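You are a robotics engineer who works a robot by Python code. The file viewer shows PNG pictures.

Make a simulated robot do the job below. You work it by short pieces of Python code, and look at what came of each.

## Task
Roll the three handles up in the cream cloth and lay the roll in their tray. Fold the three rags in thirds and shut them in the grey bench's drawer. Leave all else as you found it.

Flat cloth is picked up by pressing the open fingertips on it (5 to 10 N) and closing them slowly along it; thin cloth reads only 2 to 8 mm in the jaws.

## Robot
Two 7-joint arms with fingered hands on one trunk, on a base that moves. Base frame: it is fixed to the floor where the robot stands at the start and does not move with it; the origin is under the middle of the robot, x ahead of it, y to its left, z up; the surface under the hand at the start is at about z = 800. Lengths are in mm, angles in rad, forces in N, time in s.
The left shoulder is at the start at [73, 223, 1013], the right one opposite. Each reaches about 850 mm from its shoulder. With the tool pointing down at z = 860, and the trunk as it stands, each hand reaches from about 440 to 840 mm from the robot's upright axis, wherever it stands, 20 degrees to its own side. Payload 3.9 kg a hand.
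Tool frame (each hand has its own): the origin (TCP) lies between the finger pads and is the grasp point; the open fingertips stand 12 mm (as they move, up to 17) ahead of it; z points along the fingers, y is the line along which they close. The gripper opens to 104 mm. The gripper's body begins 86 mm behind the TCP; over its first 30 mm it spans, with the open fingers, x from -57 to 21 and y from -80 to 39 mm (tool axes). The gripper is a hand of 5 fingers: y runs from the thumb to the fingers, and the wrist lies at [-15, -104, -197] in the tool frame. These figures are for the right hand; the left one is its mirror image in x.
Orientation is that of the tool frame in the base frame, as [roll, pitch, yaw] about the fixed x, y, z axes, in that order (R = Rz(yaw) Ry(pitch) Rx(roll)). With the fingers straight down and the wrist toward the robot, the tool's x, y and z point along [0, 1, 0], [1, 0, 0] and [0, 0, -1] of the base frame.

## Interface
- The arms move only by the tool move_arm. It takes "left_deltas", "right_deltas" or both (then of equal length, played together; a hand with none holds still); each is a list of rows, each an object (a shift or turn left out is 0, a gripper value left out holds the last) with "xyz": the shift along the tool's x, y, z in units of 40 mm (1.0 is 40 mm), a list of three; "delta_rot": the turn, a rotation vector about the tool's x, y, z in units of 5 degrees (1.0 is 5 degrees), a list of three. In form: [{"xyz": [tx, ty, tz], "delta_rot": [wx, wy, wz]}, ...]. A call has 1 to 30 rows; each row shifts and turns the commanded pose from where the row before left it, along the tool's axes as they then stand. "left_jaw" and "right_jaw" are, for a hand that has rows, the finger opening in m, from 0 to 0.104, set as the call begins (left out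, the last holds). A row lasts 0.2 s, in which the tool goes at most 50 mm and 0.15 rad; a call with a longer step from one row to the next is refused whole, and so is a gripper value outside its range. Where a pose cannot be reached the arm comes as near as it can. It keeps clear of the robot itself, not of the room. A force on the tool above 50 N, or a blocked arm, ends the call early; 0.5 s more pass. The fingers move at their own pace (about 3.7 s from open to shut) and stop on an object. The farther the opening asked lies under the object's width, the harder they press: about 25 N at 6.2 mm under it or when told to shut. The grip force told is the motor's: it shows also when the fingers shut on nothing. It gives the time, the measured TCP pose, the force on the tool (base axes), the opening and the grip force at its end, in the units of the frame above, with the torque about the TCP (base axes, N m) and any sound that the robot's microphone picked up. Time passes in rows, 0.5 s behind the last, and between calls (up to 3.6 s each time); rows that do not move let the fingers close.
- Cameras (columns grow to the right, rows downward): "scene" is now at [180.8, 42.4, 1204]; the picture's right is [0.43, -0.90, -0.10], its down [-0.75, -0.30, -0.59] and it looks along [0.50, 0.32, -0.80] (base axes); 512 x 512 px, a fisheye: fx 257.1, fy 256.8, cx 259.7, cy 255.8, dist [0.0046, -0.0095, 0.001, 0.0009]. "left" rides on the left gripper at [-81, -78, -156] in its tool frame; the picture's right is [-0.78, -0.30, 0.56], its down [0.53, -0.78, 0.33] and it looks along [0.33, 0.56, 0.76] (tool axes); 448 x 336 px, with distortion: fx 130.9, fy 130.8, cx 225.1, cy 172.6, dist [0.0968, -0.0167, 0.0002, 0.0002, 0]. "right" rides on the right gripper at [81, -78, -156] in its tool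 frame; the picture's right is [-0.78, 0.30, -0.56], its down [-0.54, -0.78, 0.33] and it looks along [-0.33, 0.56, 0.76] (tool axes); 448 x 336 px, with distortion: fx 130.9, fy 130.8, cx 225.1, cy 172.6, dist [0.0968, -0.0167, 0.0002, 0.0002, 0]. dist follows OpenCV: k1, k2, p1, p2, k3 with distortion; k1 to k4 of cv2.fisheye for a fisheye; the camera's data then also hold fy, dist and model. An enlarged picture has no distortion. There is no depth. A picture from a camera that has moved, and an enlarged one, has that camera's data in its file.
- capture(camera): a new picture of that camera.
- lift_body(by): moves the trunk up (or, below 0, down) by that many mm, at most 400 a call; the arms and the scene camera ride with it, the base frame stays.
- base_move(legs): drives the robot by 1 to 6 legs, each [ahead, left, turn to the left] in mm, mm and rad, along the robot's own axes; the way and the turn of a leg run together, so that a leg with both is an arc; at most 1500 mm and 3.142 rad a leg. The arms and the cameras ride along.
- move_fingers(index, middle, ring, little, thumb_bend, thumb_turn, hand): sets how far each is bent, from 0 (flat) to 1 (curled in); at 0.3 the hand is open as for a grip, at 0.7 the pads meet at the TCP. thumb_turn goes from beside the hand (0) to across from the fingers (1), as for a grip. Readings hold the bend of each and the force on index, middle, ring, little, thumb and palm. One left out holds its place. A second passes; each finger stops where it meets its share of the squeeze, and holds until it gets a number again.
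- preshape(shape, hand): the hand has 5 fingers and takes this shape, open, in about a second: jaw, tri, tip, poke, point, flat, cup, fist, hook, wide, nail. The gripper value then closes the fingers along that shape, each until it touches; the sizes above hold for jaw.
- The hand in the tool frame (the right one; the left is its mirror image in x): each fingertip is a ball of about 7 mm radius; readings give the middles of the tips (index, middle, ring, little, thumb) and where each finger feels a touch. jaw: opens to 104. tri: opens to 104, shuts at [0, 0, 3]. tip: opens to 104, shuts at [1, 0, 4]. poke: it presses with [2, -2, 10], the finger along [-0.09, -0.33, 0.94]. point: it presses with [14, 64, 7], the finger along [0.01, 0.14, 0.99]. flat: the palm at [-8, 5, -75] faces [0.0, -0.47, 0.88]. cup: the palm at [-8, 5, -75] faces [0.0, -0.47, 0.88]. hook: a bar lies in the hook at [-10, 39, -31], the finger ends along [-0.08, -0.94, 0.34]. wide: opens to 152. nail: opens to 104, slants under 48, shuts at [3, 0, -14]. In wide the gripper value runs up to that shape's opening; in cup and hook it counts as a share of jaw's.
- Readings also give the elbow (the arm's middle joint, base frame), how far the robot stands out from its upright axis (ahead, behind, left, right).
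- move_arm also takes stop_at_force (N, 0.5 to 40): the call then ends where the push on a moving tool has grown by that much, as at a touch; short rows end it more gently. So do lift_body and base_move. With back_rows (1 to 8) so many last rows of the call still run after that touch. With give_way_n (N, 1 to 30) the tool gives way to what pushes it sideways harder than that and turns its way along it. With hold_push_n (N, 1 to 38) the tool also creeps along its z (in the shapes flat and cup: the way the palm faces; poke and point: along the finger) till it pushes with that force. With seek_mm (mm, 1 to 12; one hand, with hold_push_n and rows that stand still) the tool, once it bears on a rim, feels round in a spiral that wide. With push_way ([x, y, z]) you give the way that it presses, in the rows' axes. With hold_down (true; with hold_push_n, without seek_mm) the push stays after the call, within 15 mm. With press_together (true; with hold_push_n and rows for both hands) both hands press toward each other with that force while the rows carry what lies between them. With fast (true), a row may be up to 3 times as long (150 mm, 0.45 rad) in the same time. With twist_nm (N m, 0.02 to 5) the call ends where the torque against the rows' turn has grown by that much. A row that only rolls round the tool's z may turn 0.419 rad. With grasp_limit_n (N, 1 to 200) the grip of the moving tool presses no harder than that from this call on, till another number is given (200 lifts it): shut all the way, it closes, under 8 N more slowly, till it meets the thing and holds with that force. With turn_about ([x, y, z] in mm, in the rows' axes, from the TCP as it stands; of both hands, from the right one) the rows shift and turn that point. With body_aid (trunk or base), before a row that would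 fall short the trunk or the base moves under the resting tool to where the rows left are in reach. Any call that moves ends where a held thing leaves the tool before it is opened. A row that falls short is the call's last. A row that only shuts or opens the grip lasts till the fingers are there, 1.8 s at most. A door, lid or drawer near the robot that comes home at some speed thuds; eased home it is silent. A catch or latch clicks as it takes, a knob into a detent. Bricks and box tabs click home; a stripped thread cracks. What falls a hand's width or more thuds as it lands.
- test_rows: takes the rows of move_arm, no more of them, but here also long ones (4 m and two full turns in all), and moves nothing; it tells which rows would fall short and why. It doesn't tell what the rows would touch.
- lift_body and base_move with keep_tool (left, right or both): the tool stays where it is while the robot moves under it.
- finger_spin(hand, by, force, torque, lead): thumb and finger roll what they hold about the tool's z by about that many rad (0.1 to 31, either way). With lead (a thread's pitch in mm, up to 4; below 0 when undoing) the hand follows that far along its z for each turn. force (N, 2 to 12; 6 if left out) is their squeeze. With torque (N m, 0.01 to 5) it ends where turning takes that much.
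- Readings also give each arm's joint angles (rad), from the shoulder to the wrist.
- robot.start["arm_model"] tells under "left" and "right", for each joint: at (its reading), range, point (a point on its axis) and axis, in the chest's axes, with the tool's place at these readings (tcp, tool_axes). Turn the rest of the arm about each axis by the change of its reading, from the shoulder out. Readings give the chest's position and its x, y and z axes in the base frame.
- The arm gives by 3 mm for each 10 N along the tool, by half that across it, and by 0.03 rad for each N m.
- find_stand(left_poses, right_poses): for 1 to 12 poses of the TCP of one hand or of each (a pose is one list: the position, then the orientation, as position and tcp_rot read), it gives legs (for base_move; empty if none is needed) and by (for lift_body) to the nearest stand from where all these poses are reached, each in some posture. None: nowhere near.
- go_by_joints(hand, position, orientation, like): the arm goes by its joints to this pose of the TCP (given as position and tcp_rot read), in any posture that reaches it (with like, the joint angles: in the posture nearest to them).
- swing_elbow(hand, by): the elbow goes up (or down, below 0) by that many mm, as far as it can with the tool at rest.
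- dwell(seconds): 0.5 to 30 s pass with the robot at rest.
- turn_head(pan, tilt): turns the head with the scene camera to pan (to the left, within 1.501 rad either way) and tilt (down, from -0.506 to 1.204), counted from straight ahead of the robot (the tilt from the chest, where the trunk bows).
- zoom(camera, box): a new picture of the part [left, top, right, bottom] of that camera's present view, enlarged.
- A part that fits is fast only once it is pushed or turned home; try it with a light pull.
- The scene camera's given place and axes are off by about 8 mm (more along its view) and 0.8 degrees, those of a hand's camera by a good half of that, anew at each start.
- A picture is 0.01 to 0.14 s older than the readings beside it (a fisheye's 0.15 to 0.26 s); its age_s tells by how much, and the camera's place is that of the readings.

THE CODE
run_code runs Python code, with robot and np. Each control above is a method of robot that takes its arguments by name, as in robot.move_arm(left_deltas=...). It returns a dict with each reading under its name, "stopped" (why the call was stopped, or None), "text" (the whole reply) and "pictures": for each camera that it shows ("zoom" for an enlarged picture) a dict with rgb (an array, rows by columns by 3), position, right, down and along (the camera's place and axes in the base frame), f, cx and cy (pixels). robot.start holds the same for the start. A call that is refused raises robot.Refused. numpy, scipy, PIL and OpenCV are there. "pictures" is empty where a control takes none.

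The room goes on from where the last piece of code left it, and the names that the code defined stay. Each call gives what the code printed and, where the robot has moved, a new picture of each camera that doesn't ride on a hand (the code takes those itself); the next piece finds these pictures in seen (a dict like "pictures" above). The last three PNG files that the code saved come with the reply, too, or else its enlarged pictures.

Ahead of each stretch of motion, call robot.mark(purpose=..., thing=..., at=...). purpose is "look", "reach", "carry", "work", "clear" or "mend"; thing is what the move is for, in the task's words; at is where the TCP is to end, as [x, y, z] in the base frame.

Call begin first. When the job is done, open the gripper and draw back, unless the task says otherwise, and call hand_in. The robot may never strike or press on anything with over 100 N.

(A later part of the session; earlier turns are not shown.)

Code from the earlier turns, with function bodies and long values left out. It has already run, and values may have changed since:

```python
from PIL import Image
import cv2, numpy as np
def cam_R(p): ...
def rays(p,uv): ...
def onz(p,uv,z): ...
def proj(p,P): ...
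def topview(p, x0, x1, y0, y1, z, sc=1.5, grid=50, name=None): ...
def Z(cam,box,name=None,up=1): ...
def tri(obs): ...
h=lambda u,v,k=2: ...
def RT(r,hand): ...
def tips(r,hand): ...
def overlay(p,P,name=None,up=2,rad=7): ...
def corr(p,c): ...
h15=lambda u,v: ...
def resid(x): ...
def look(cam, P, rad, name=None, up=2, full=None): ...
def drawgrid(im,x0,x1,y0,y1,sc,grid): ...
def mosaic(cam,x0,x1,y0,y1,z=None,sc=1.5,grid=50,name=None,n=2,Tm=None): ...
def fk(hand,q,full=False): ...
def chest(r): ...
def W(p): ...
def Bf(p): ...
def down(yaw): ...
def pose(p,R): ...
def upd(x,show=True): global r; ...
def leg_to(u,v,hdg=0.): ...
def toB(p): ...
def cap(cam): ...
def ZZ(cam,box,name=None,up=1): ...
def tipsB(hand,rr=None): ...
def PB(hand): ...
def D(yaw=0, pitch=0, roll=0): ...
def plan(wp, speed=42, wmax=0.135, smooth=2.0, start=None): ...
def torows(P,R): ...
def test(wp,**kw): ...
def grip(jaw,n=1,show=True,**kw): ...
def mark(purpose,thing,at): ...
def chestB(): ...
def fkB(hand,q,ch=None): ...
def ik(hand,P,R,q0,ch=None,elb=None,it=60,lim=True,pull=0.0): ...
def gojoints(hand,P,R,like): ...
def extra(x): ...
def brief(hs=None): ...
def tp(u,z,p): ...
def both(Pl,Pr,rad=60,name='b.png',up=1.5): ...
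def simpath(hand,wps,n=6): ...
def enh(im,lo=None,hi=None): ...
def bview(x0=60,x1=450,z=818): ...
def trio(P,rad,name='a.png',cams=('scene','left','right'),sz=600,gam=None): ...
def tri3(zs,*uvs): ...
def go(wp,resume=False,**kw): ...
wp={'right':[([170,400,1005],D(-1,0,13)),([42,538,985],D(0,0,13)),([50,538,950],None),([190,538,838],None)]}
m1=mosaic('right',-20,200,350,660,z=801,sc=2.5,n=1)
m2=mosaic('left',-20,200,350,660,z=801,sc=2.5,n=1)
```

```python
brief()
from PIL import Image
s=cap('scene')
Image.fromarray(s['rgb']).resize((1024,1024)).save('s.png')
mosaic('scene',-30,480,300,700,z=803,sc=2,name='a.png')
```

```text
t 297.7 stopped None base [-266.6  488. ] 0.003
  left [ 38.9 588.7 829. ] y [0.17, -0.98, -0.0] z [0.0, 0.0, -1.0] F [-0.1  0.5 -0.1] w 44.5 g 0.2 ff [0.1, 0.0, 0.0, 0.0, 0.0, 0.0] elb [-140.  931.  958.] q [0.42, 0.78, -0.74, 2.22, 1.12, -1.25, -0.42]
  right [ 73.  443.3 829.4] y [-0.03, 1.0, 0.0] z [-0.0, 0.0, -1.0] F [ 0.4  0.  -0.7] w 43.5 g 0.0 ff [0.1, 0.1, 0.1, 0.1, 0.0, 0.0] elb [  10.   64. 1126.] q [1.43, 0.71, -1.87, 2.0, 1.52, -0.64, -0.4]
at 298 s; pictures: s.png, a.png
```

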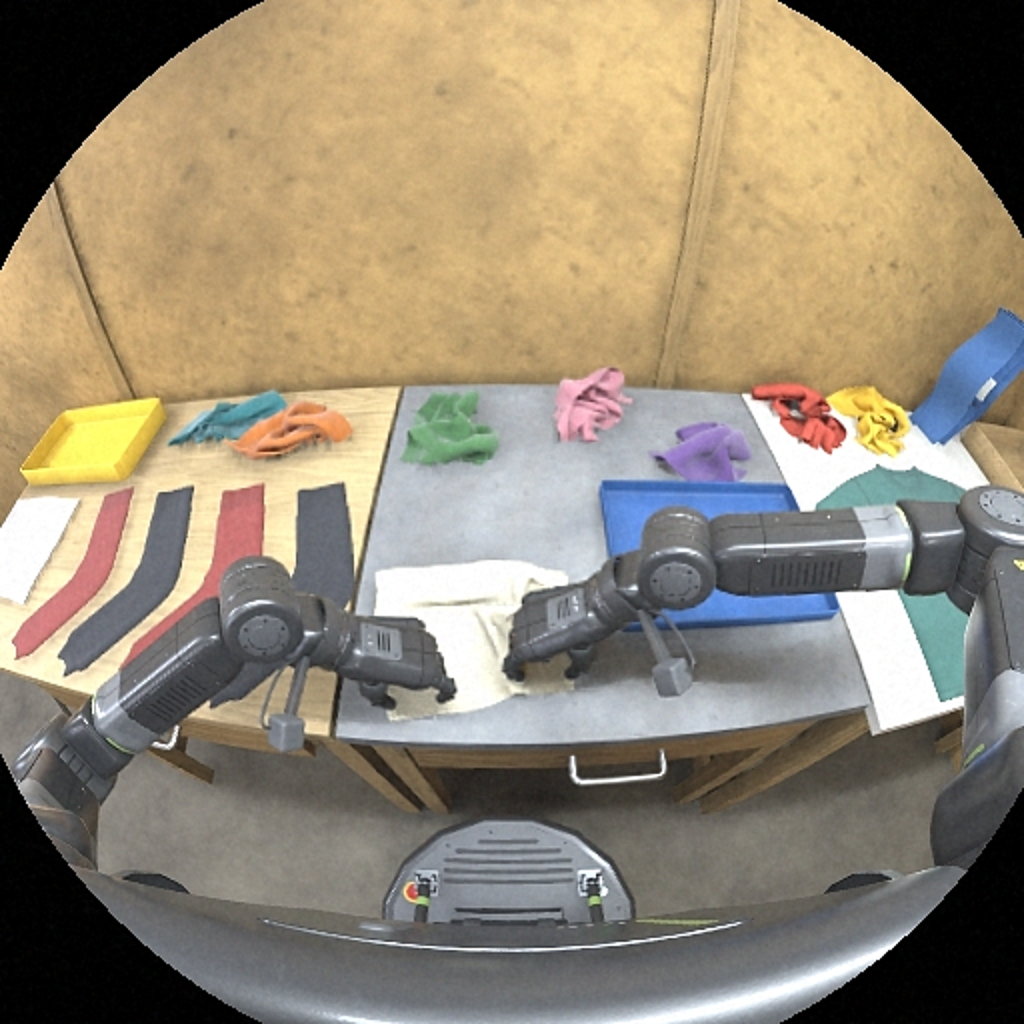

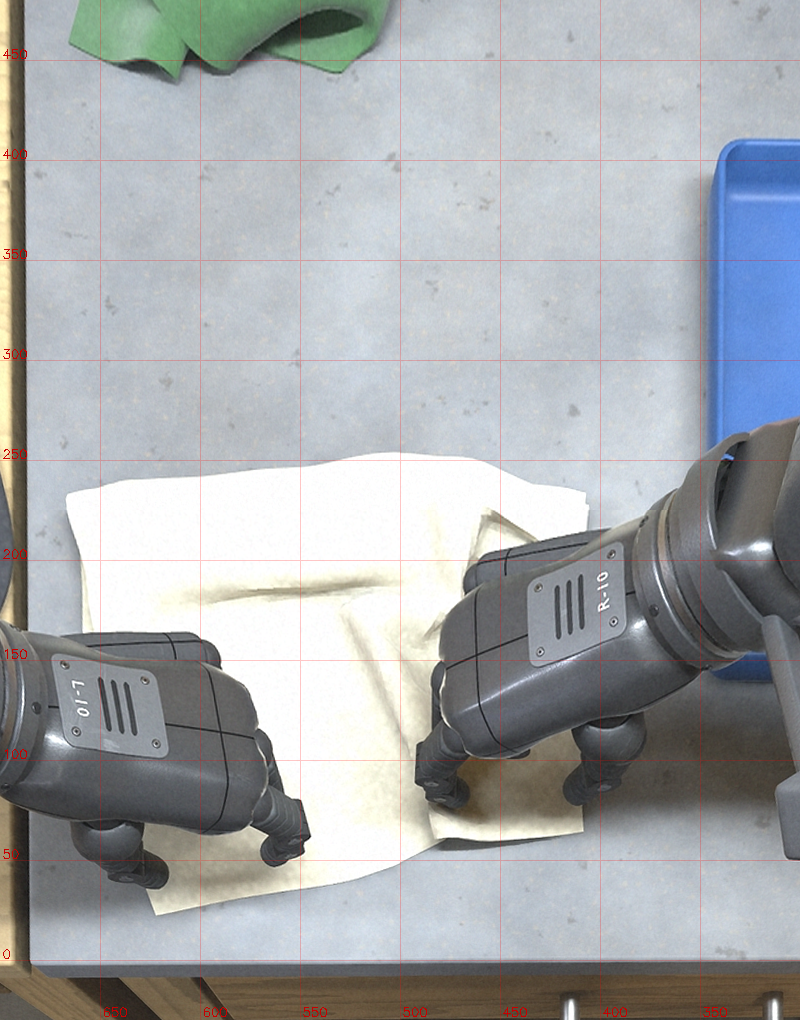

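```python
Pl,Rl=PB('left'); Pr,Rr=PB('right')
mark('reach','cream cloth',[39,589,813])
go({'left':[((38.9,588.7,816),D(-80))],'right':[((73,443.3,817),D(92))]},speed=14,show=False)
grip({'left':44,'right':44},n=4,hold_push_n=6)
print(tipsB('left').round(1)); print(tipsB('right').round(1))
both((39,589,803),(73,443,803),55)
```

```text
t 300.1 stopped None base [-266.6  488. ] 0.003
  left [ 38.8 588.6 812.2] y [0.18, -0.98, 0.0] z [0.0, -0.0, -1.0] F [-0.2  0.9  6.6] w 44.8 g 0.0 ff [0.1, 0.0, 0.1, 0.0, 0.0, 0.0] elb [-147.  930.  954.] q [0.39, 0.78, -0.75, 2.18, 1.1, -1.21, -0.46]
  right [ 73.1 444.  812.7] y [-0.04, 1.0, 0.01] z [0.0, 0.01, -1.0] F [-0.5 -0.8  7.2] w 43.5 g 0.1 ff [0.1, 0.0, 0.0, 0.1, 0.0, 0.1] elb [  11.   67. 1115.] q [1.39, 0.7, -1.87, 1.96, 1.51, -0.62, -0.44]
   + left_mean force [-0.03, 0.58, 4.09]
   + right_mean force [-0.22, -0.36, 3.93]
[[ 43.9 559.4 807.7]
 [ 47.2 594.4 859.5]
 [ 62.8 601.3 867.9]
 [ 73.2 603.7 874.5]
 [ 33.9 618.9 810. ]]
[[ 71.9 472.4 808.2]
 [ 82.3 440.1 859.6]
 [ 98.4 437.2 867.5]
 [108.8 437.7 874.6]
 [ 74.1 413.7 809.3]]
at 300 s; pictures: scene, b.png
```

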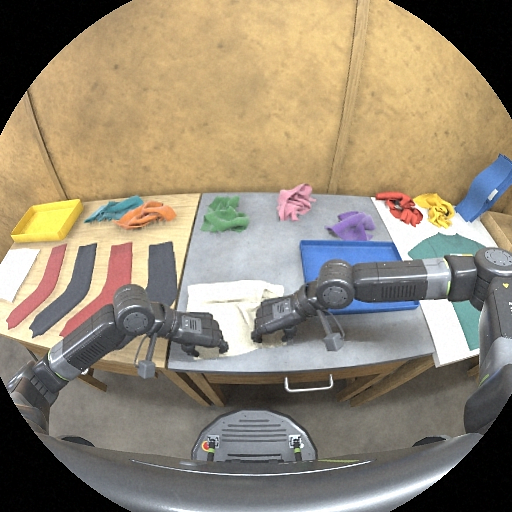

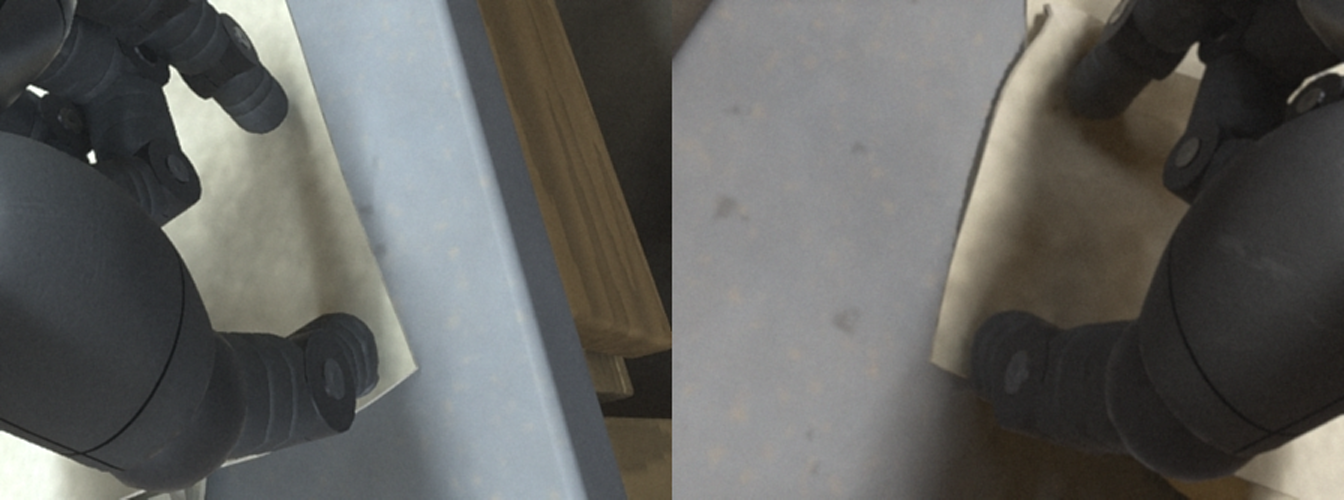

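```python
mark('work','cream cloth',[40,581,813])
rows=[{'xyz':[0,1/40,0]}]*8+[{'xyz':[0,0,0]}]*3
x=robot.move_arm(left_deltas=rows,right_deltas=rows,left_jaw=0.0,right_jaw=0.0,hold_push_n=6,grasp_limit_n=20); upd(x,False); brief()
both((39,585,803),(73,448,803),55)
```

```text
t 302.9 stopped None base [-266.6  488. ] 0.003
  left [ 40.4 580.7 812.7] y [0.18, -0.98, 0.0] z [0.0, -0.0, -1.0] F [-0.3  1.6  6.5] w 0.0 g 20.2 ff [0.0, 0.0, 0.0, 0.0, 0.1, 0.0] elb [-142.  924.  950.] q [0.4, 0.75, -0.76, 2.18, 1.09, -1.22, -0.44]
  right [ 73.  452.  813.3] y [-0.04, 1.0, 0.0] z [0.0, 0.0, -1.0] F [ 0.3 -0.4  6.5] w 0.0 g 19.9 ff [0.0, 0.0, 0.1, 0.0, 0.0, 0.1] elb [  15.   74. 1115.] q [1.39, 0.68, -1.87, 1.96, 1.49, -0.62, -0.4]
at 303 s; pictures: scene, b.png
```

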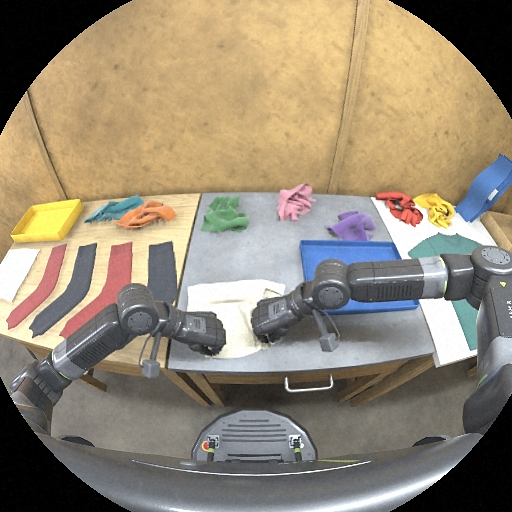

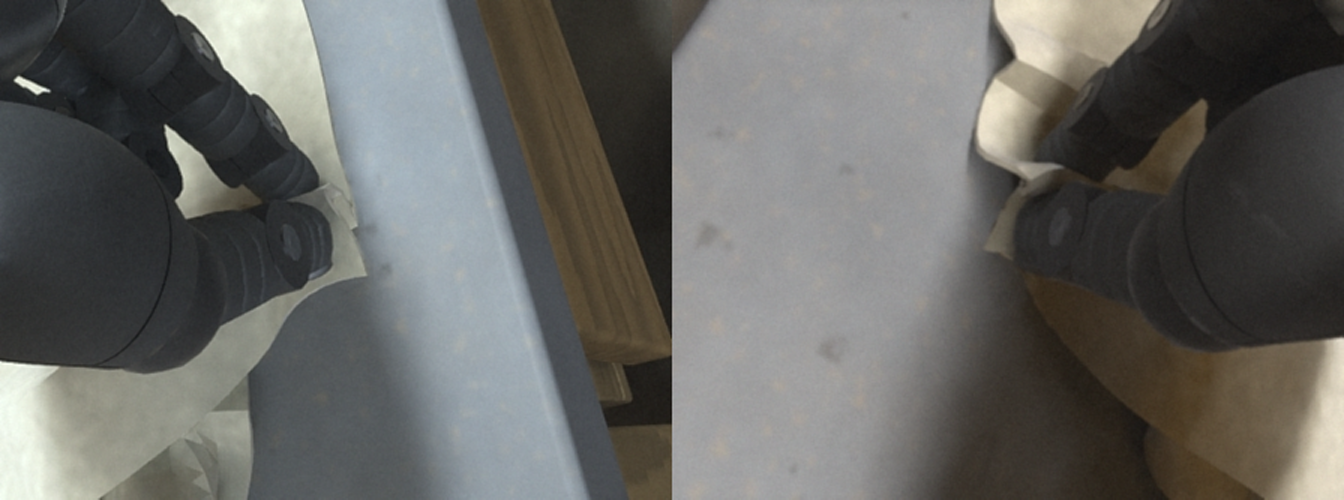

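```python
wp={'left':[((55,585,855),D(-80)),((95,592,910),D(-78)),((160,598,965),D(-72,3)),((235,602,992),D(-65,6))],
    'right':[((88,455,855),D(90)),((120,458,910),D(85)),((172,462,962),D(75,3)),((240,466,985),D(65,6))]}
wp2={'left':[((328,604,972),D(-55,10)),((398,605,905),D(-48,14)),((424,605,845),D(-45,15)),((428,605,819),D(-45,15))],
     'right':[((328,468,968),D(55,10)),((396,469,903),D(48,14)),((422,469,845),D(45,15)),((426,469,819),D(45,15))]}
print(test({h:wp[h]+wp2[h] for h in wp}))
mark('work','cream cloth',[235,602,992])
go(wp,speed=[20,32,36,36])
s=cap('scene'); ZZ('scene',[150,200,350,400],'a.png')
both((200,560,815),(200,500,815),170)
```

```text
16 rows: every row is in reach
left fingertips at the last pose, as now bent (base frame): [[854.0, 709.0, 813.0], [843.0, 731.0, 873.0], [850.0, 746.0, 879.0], [856.0, 756.0, 883.0], [846.0, 719.0, 810.0]]
right fingertips at the last pose, as now bent (base frame): [[867.0, 586.0, 812.0], [861.0, 560.0, 871.0], [872.0, 548.0, 877.0], [880.0, 538.0, 882.0], [861.0, 574.0, 809.0]]
{'stopped': None, 'text': 'every row is in reach\nleft fingertips at the last pose, as now bent (base frame): [[854.0, 709.0, 813.0], [843.0, 731.0, 873.0], [850.0, 746.0, 879.0], [856.0, 756.0, 883.0], [846.0, 719.0, 810.0]]\nright fingertips at the last pose, as now bent (base frame): [[867.0, 586.0, 812.0], [861.0, 560.0, 871.0], [872.0, 548.0, 877.0], [880.0, 538.0, 882.0], [861.0, 574.0, 809.0]]', 'every row is in reach': '', 'left fingertips at the last pose, as now bent (base frame)': [[854.0, 709.0, 813.0], [843.0, 731.0, 873.0], [850.0, 746.0, 879.0], [856.0, 756.0, 883.0], [846.0, 719.0, 810.0]], 'right fingertips at the last pose, as now bent (base frame)': [[867.0, 586.0, 812.0], [861.0, 560.0, 871.0], [872.0, 548.0, 877.0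], [880.0, 538.0, 882.0], [861.0, 574.0, 809.0]], 'pictures': {}}
t 307.3 stopped None base [-266.6  488. ] 0.003
  left [235.3 601.5 989.8] y [0.41, -0.9, 0.1] z [0.04, -0.09, -0.99] F [ 0.   0.3 -0.1] w 0.0 g 20.6 ff [0.1, 0.0, 0.0, 0.0, 0.0, 0.0] elb [ -11.  879. 1021.] q [0.96, 0.57, -0.61, 1.72, 1.32, -1.45, -0.35]
  right [239.7 465.6 981.2] y [0.42, 0.9, 0.1] z [0.04, 0.09, -1.0] F [ 0.1  0.3 -1. ] w 0.0 g 20.2 ff [0.0, 0.1, 0.0, 0.0, 0.0, 0.1] elb [  35.   93. 1190.] q [1.66, 0.61, -1.67, 1.68, 1.68, -0.75, -0.11]
at 307 s; pictures: scene, a.png, b.png
```

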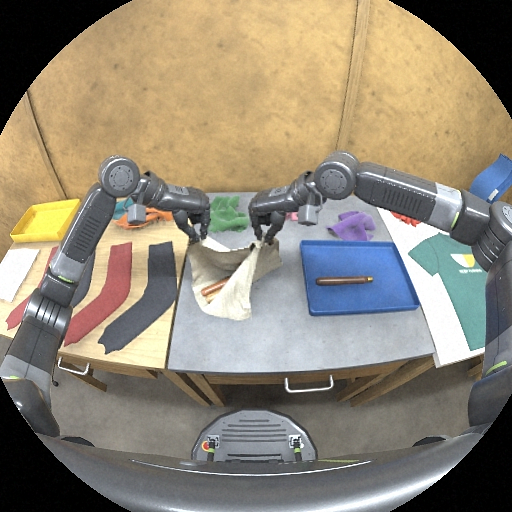

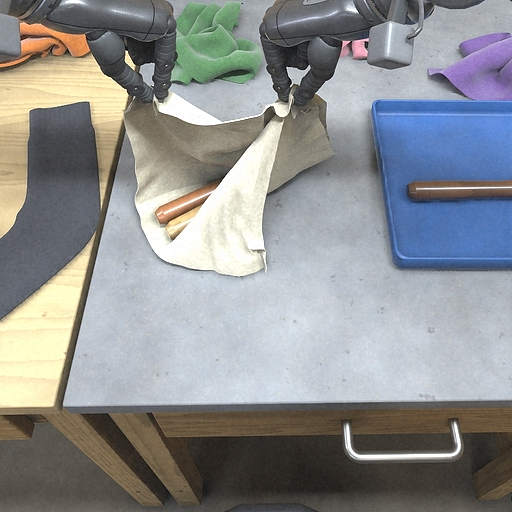

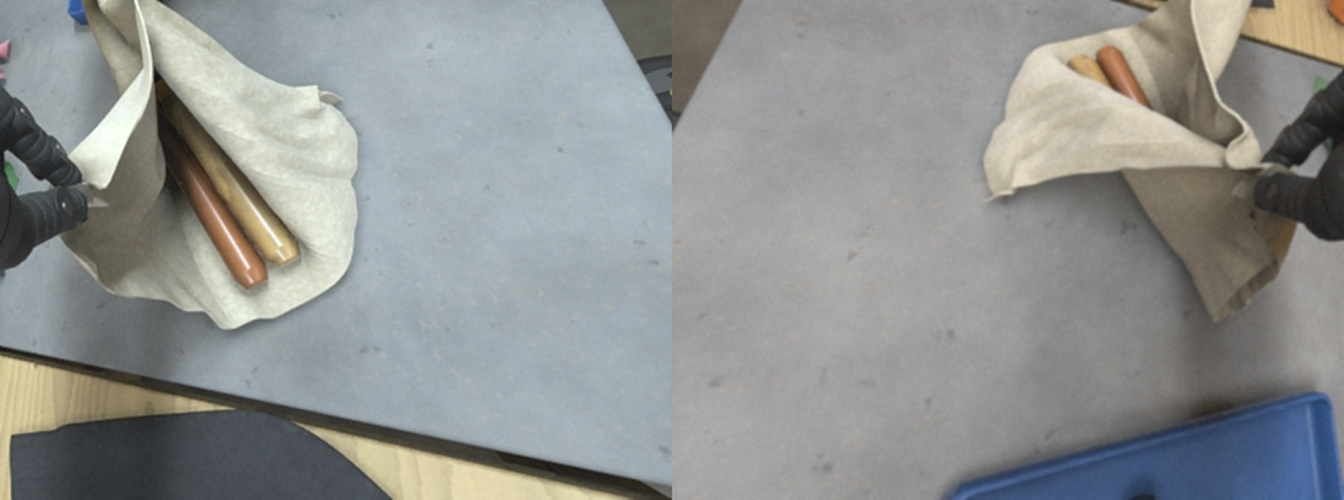

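```python
zs=trio((230,520,880),190,'a.png',sz=700)
look('scene',(238,466,975),60,'b.png')
look('right',(238,466,970),50,'c.png')
```

```text
offsets [   0  700 1642 2584]
at 307 s; pictures: b.png, c.png
```

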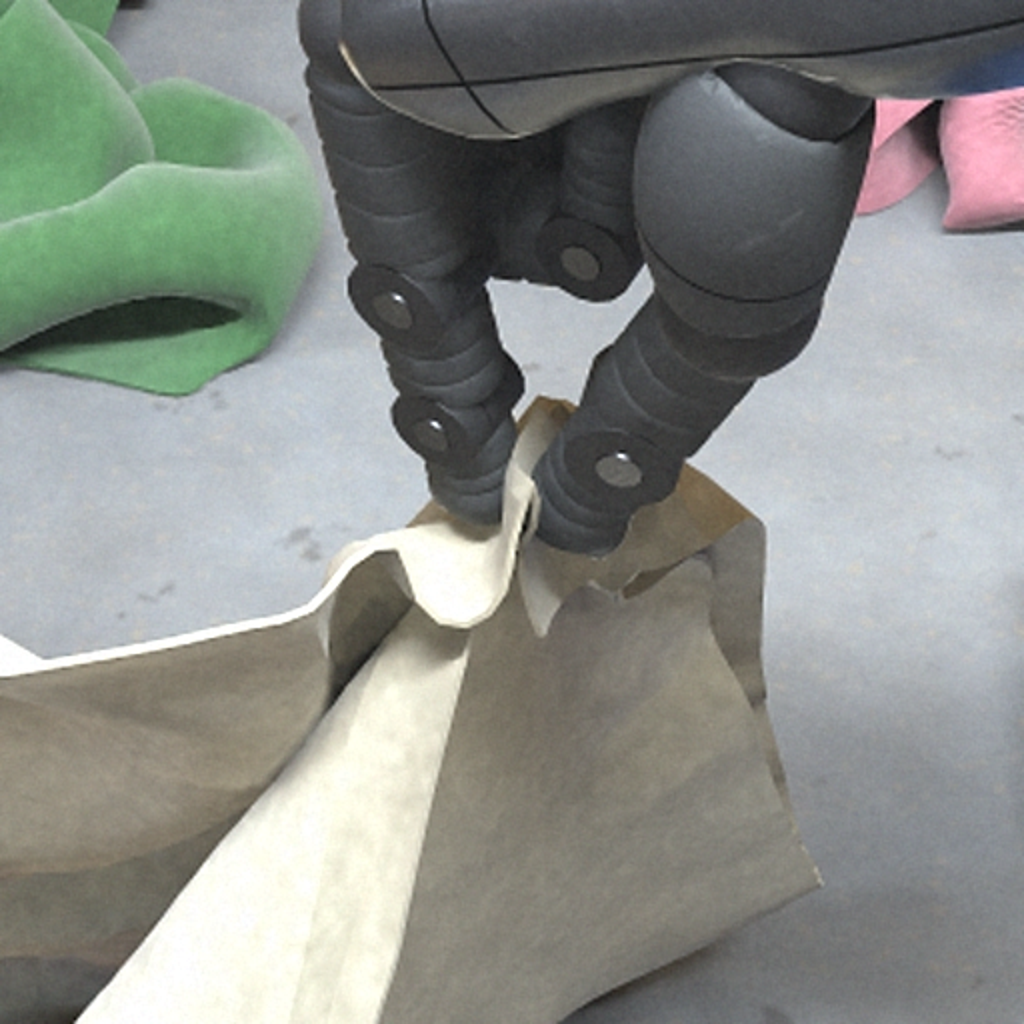

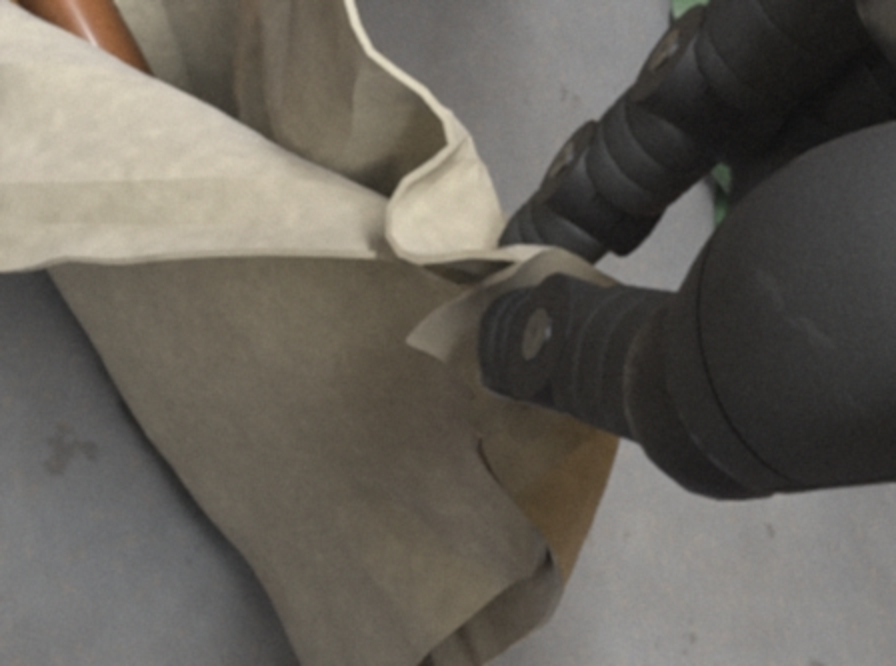

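View a.png

```text
The path a.png is not an absolute path, it should start with `/`. Maybe you meant /a.png?
```

```python
look('scene',(230,520,850),170,'a.png')
look('left',(200,560,820),150,'b.png',up=2.5)
mosaic('left',50,400,360,700,z=815,sc=2.3,n=1,name='c.png')
import os; print(os.getcwd())
```

```text
/workdir/runs/start0
at 307 s; pictures: a.png, b.png, c.png
```

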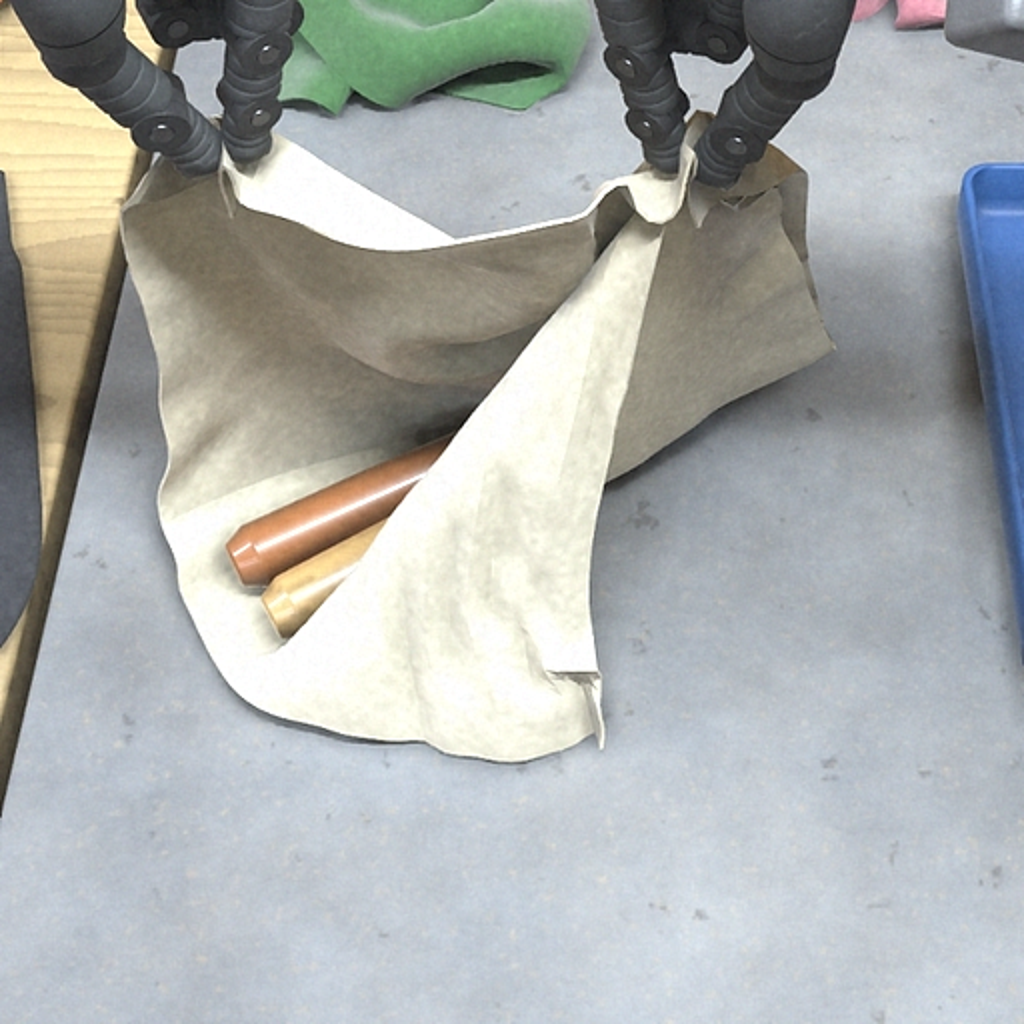

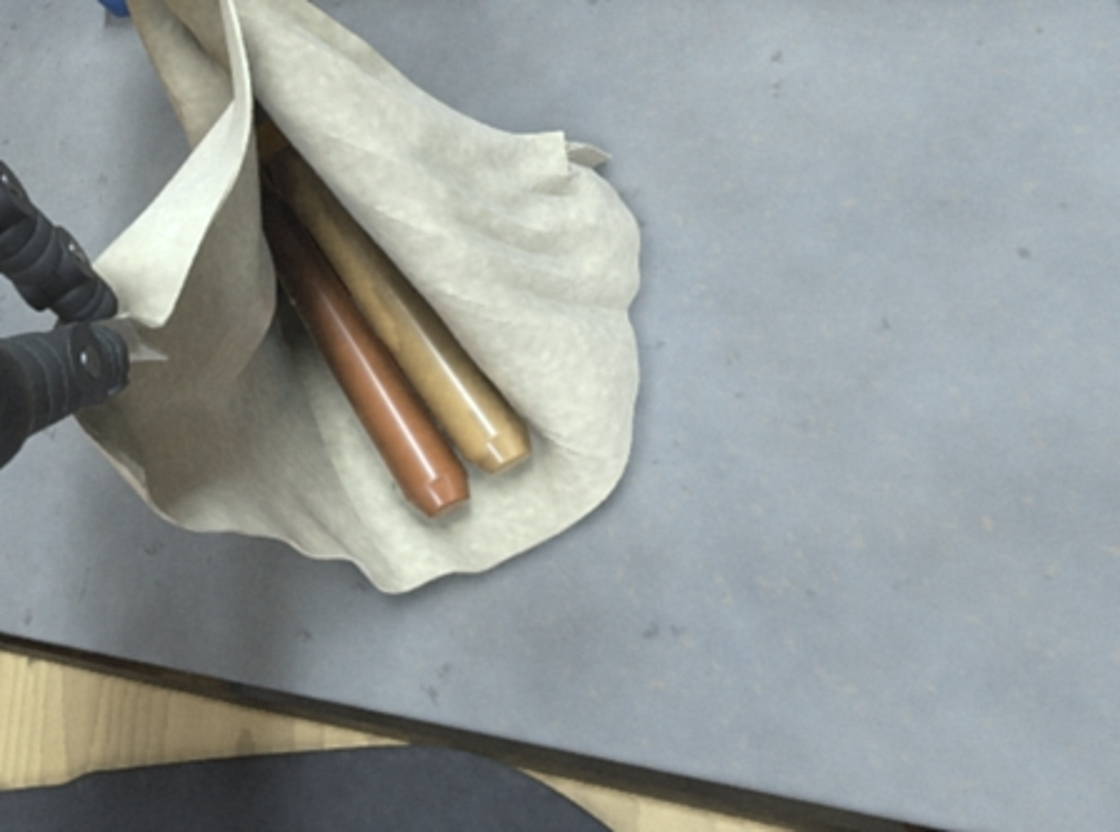

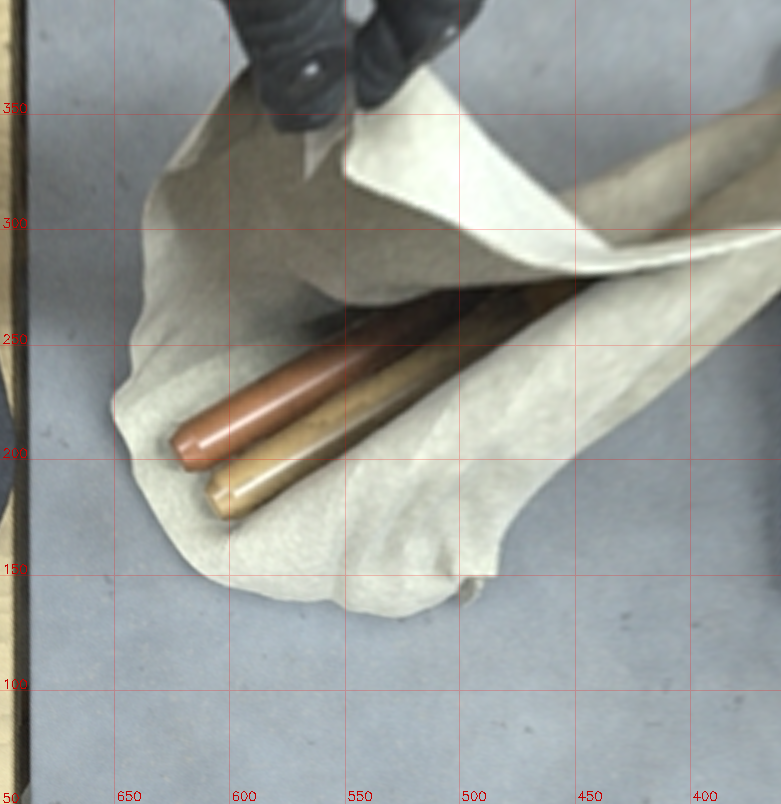

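```python
wp={'left':[((185,598,965),D(-72,3)),((135,592,925),D(-78)),((105,586,885),D(-80)),((92,580,865),D(-80))],
    'right':[((175,460,955),D(75,3)),((120,455,900),D(85)),((82,450,850),D(90)),((62,447,824),D(90))]}
mark('mend','cream cloth',[62,447,824])
go(wp,speed=[30,32,28,18])
look('scene',(130,520,820),170,'a.png')
both((100,540,815),(100,480,815),130)
```

```text
t 310.1 stopped None base [-266.6  488. ] 0.003
  left [ 91.9 578.6 864.6] y [0.17, -0.98, 0.0] z [0.0, -0.0, -1.0] F [0.2 0.3 0. ] w 0.0 g 20.2 ff [0.0, 0.0, 0.0, 0.0, 0.1, 0.0] elb [-92. 908. 965.] q [0.61, 0.69, -0.73, 2.09, 1.22, -1.35, -0.42]
  right [ 61.1 448.7 824.6] y [0.01, 1.0, 0.0] z [-0.0, 0.0, -1.0] F [ 0.9  0.4 -0.3] w 0.0 g 19.8 ff [0.0, 0.0, 0.0, 0.0, 0.1, 0.0] elb [   8.   64. 1119.] q [1.4, 0.71, -1.86, 2.04, 1.39, -0.64, -0.26]
at 310 s; pictures: scene, a.png, b.png
```

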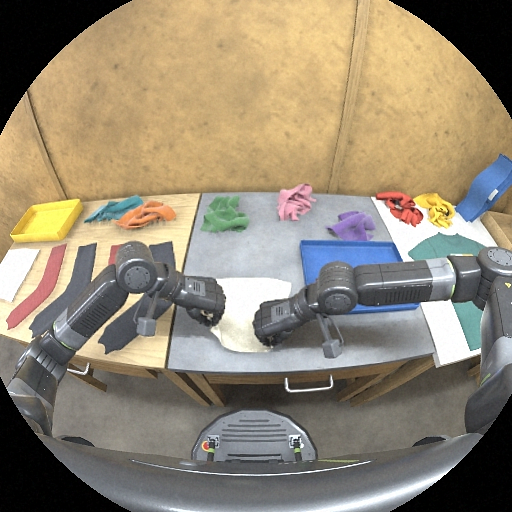

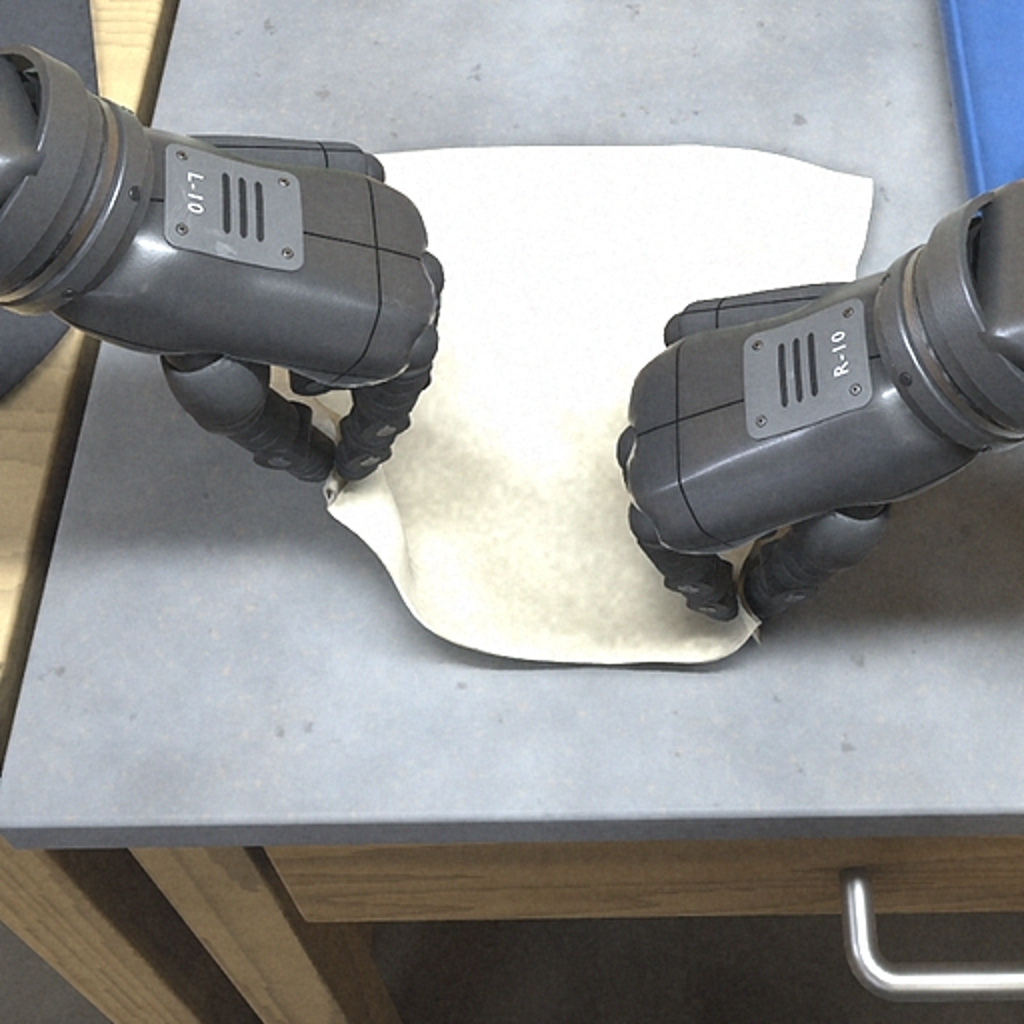

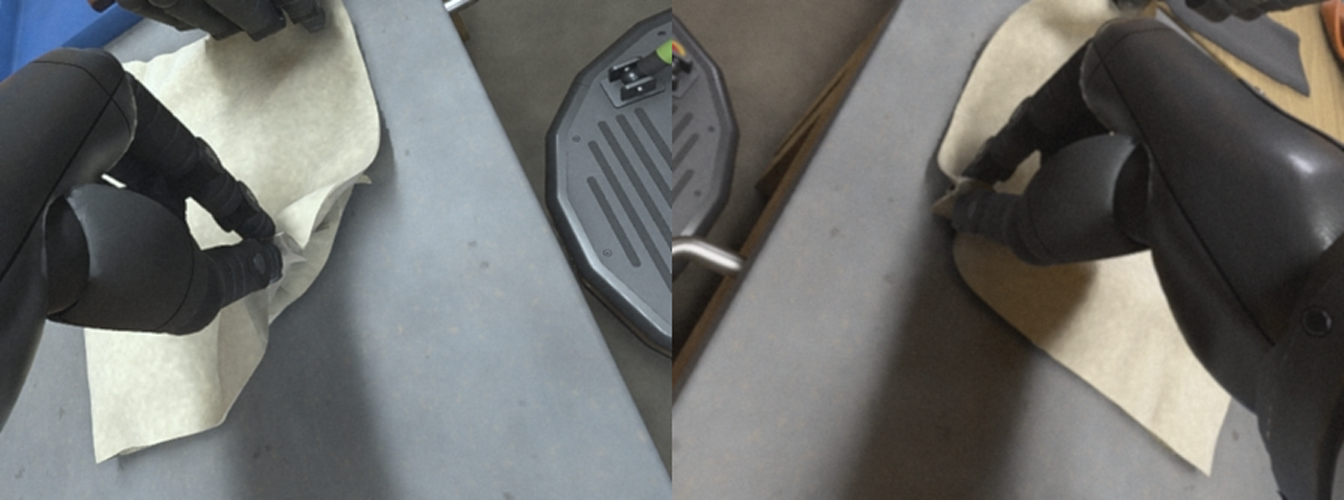

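```python
mark('mend','cream cloth',[60,446,818])
go({'right':[((60,446,818),D(90))]},jaw={'right':40},speed=8,still=3,show=False)
wp={'left':[((95,580,885),D(-80)),((105,575,925),D(-80)),((120,570,950),D(-80))],
    'right':[((58,440,840),D(90)),((56,425,865),D(90)),((56,415,875),D(90))]}
mark('mend','cream cloth',[120,570,950])
go(wp,speed=22,resume=True)
look('scene',(120,520,850),150,'a.png')
both((100,530,850),(100,500,850),130)
```

```text
t 313.3 stopped None base [-266.6  488. ] 0.003
  left [120.6 569.6 949.6] y [0.17, -0.98, -0.0] z [-0.0, 0.0, -1.0] F [0.2 0.3 0. ] w 0.0 g 19.7 ff [0.0, 0.0, 0.1, 0.0, 0.1, 0.0] elb [-37. 889. 997.] q [0.84, 0.62, -0.69, 2.04, 1.35, -1.51, -0.32]
  right [ 56.3 414.2 875.5] y [-0.0, 1.0, 0.0] z [-0.0, 0.0, -1.0] F [-0.4 -0.2 -0.5] w 42.6 g 0.1 ff [0.0, 0.1, 0.0, 0.0, 0.0, 0.0] elb [ -16.   29. 1150.] q [1.52, 0.86, -1.83, 2.15, 1.56, -0.71, -0.36]
at 314 s; pictures: scene, a.png, b.png
```

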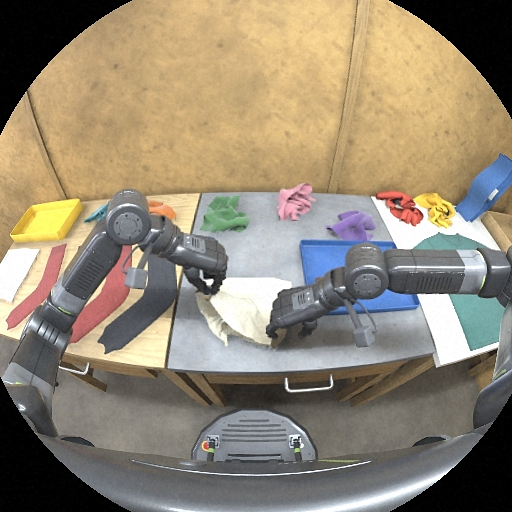

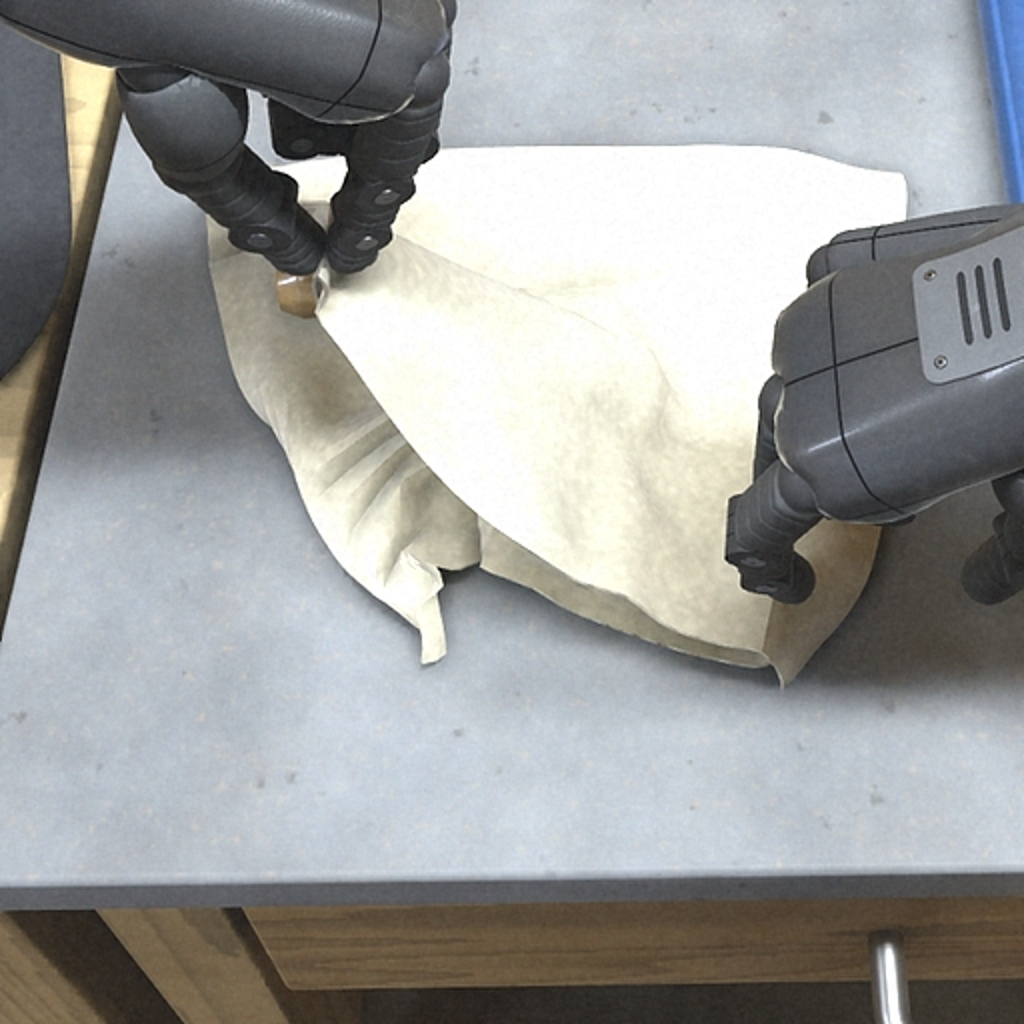

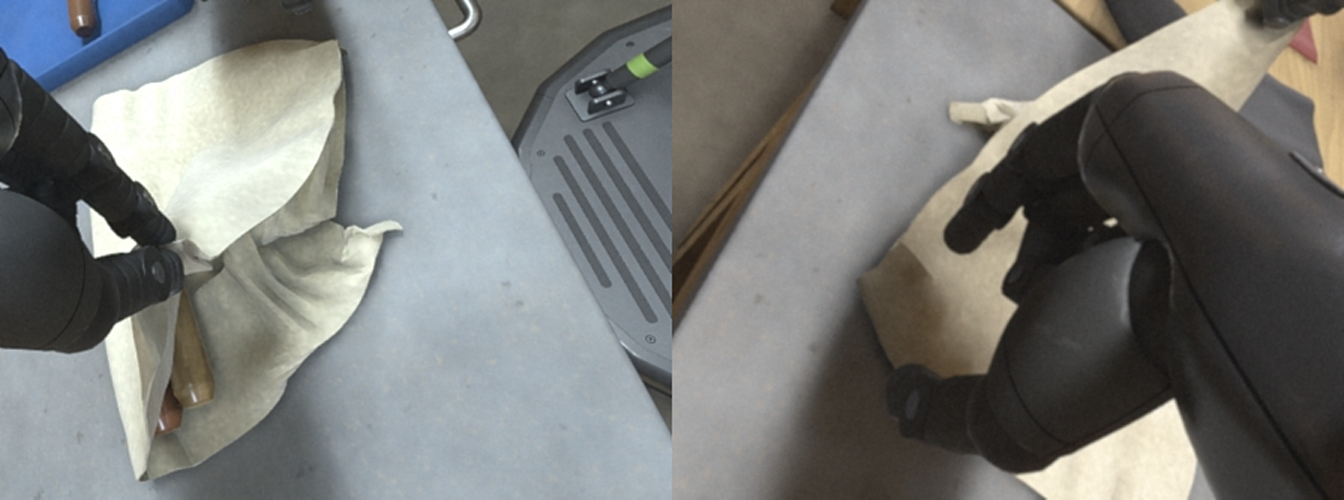

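```python
zs=trio((80,500,850),110,'a.png',cams=('scene','left'),sz=700)
```

```text
offsets [   0  700 1642]
at 314 s; pictures: a.png
```

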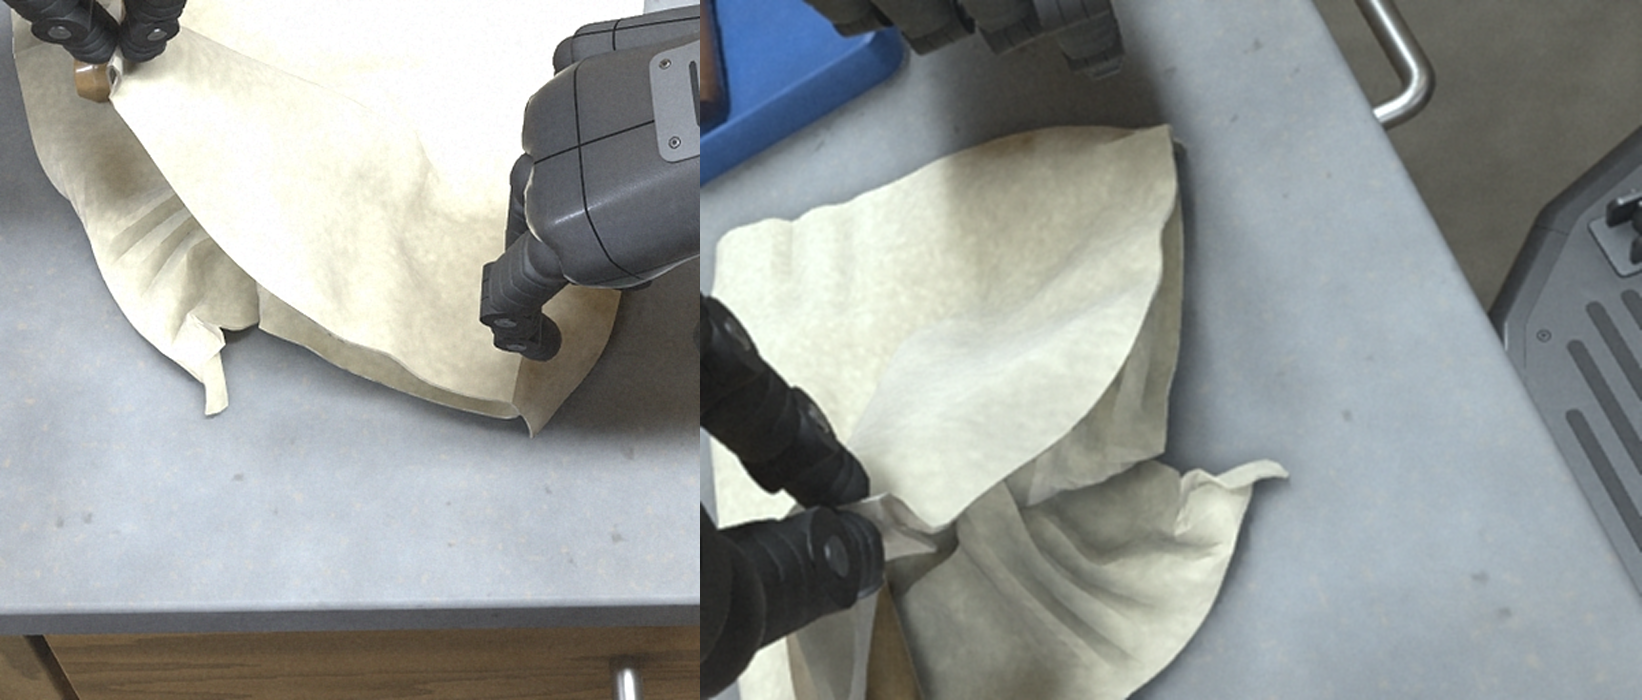

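```python
def zpix(z,uv): uv=np.array(uv,float).reshape(-1,2); return np.stack([(uv[:,0]-z['off']+.5)/z['k']-.5,(uv[:,1]+.5)/z['k']-.5],1)
def curve3(za,A,zb,Bc,zr=(795,1100)):
    Bc=zpix(zb,Bc); t=np.r_[0,np.cumsum(np.linalg.norm(np.diff(Bc,axis=0),axis=1))]; tt=np.linspace(0,t[-1],400)
    Bd=np.stack([np.interp(tt,t,Bc[:,0]),np.interp(tt,t,Bc[:,1])],1); out=[]
    for a in zpix(za,A):
        zz=np.arange(zr[0],zr[1],0.5); d=rays(za,a[None])[0]; o=np.array(za['position'],float)
        P=o+d*((zz-o[2])/d[2])[:,None]; uv=proj(zb,P)
        dd=np.linalg.norm(uv[:,None]-Bd[None],axis=2).min(1); i=dd.argmin(); out.append(np.r_[P[i],dd[i]])
    return np.array(out)
E=curve3(zs[0],[(110,100),(150,155),(195,218),(255,282),(325,332),(390,355),(440,388),(513,403),(530,435)],zs[1],[(935,530),(1000,483),(1050,445),(1110,385),(1140,325),(1162,275),(1163,240),(1175,195),(1170,127)])
print(E.round(1)); print(np.cumsum(np.linalg.norm(np.diff(E[:,:3],axis=0),axis=1)).round())
print(tri3(zs,(208,414),(1288,476)), tri3(zs,(258,324),(1165,456)), tri3(zs,(530,436),(1186,147)), tri3(zs,(514,403),(1170,127)))
```

```text
[[110.2 574.6 928.5   0.3]
 [101.6 563.6 910.    0.3]
 [ 89.3 550.3 892.    0.1]
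 [ 74.3 531.4 878.    0. ]
 [ 52.4 508.1 890.    0.1]
 [ 82.6 489.4 801.5   0. ]
 [ 60.1 472.3 827.5   0. ]
 [ 53.5 448.2 831.    2.4]
 [ 56.3 440.5 795.    4.5]]
[ 23.  49.  77. 111. 206. 245. 270. 307.]
(array([ 61.5, 552.5, 801.6]), array([0.5, 0.5])) (array([ 91.6, 536.9, 805.7]), array([0.9, 0.9])) (array([ 52.5, 441.2, 804.2]), array([0.1, 0.1])) (array([ 53. , 448.2, 830.3]), array([0.8, 0.8]))
at 314 s; pictures: none, as the robot has not moved
```

```python
for yaw,pit in [(10,40),(25,40),(35,45),(0,35)]:
    x=test({'right':[((45,420,880),D((90+yaw)/2,pit/2)),((35,455,862),D(yaw,pit)),((75,478,845),D(yaw,pit))]})
```

```text
15 rows: right hand would fall short: row 9 (row 9: joint 4 at its end (1 is at the shoulder); short by 4.0 mm and 0.07 rad; another posture of the arm reaches the last pose; with body_aid the robot looks for a place from which the rows are in reach)
right fingertips at the last pose, as now bent (base frame): [[539.0, 553.0, 860.0], [487.0, 527.0, 878.0], [484.0, 509.0, 883.0], [483.0, 497.0, 887.0], [497.0, 539.0, 824.0]]
14 rows: every row is in reach
right fingertips at the last pose, as now bent (base frame): [[536.0, 558.0, 860.0], [493.0, 520.0, 878.0], [494.0, 501.0, 883.0], [497.0, 490.0, 887.0], [499.0, 534.0, 824.0]]
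13 rows: every row is in reach
right fingertips at the last pose, as now bent (base frame): [[533.0, 560.0, 862.0], [496.0, 514.0, 875.0], [500.0, 496.0, 879.0], [504.0, 485.0, 883.0], [503.0, 533.0, 822.0]]
16 rows: right hand would fall short: row 9, 10, 11, 12, 13 (row 9: joint 4 at its end (1 is at the shoulder); short by 5.0 mm and 0.122 rad; another posture of the arm reaches the last pose; with body_aid the robot looks for a place from which the rows are in reach)
right fingertips at the last pose, as now bent (base frame): [[541.0, 548.0, 858.0], [487.0, 532.0, 881.0], [481.0, 515.0, 886.0], [479.0, 504.0, 891.0], [495.0, 542.0, 825.0]]
at 314 s; pictures: scene
```

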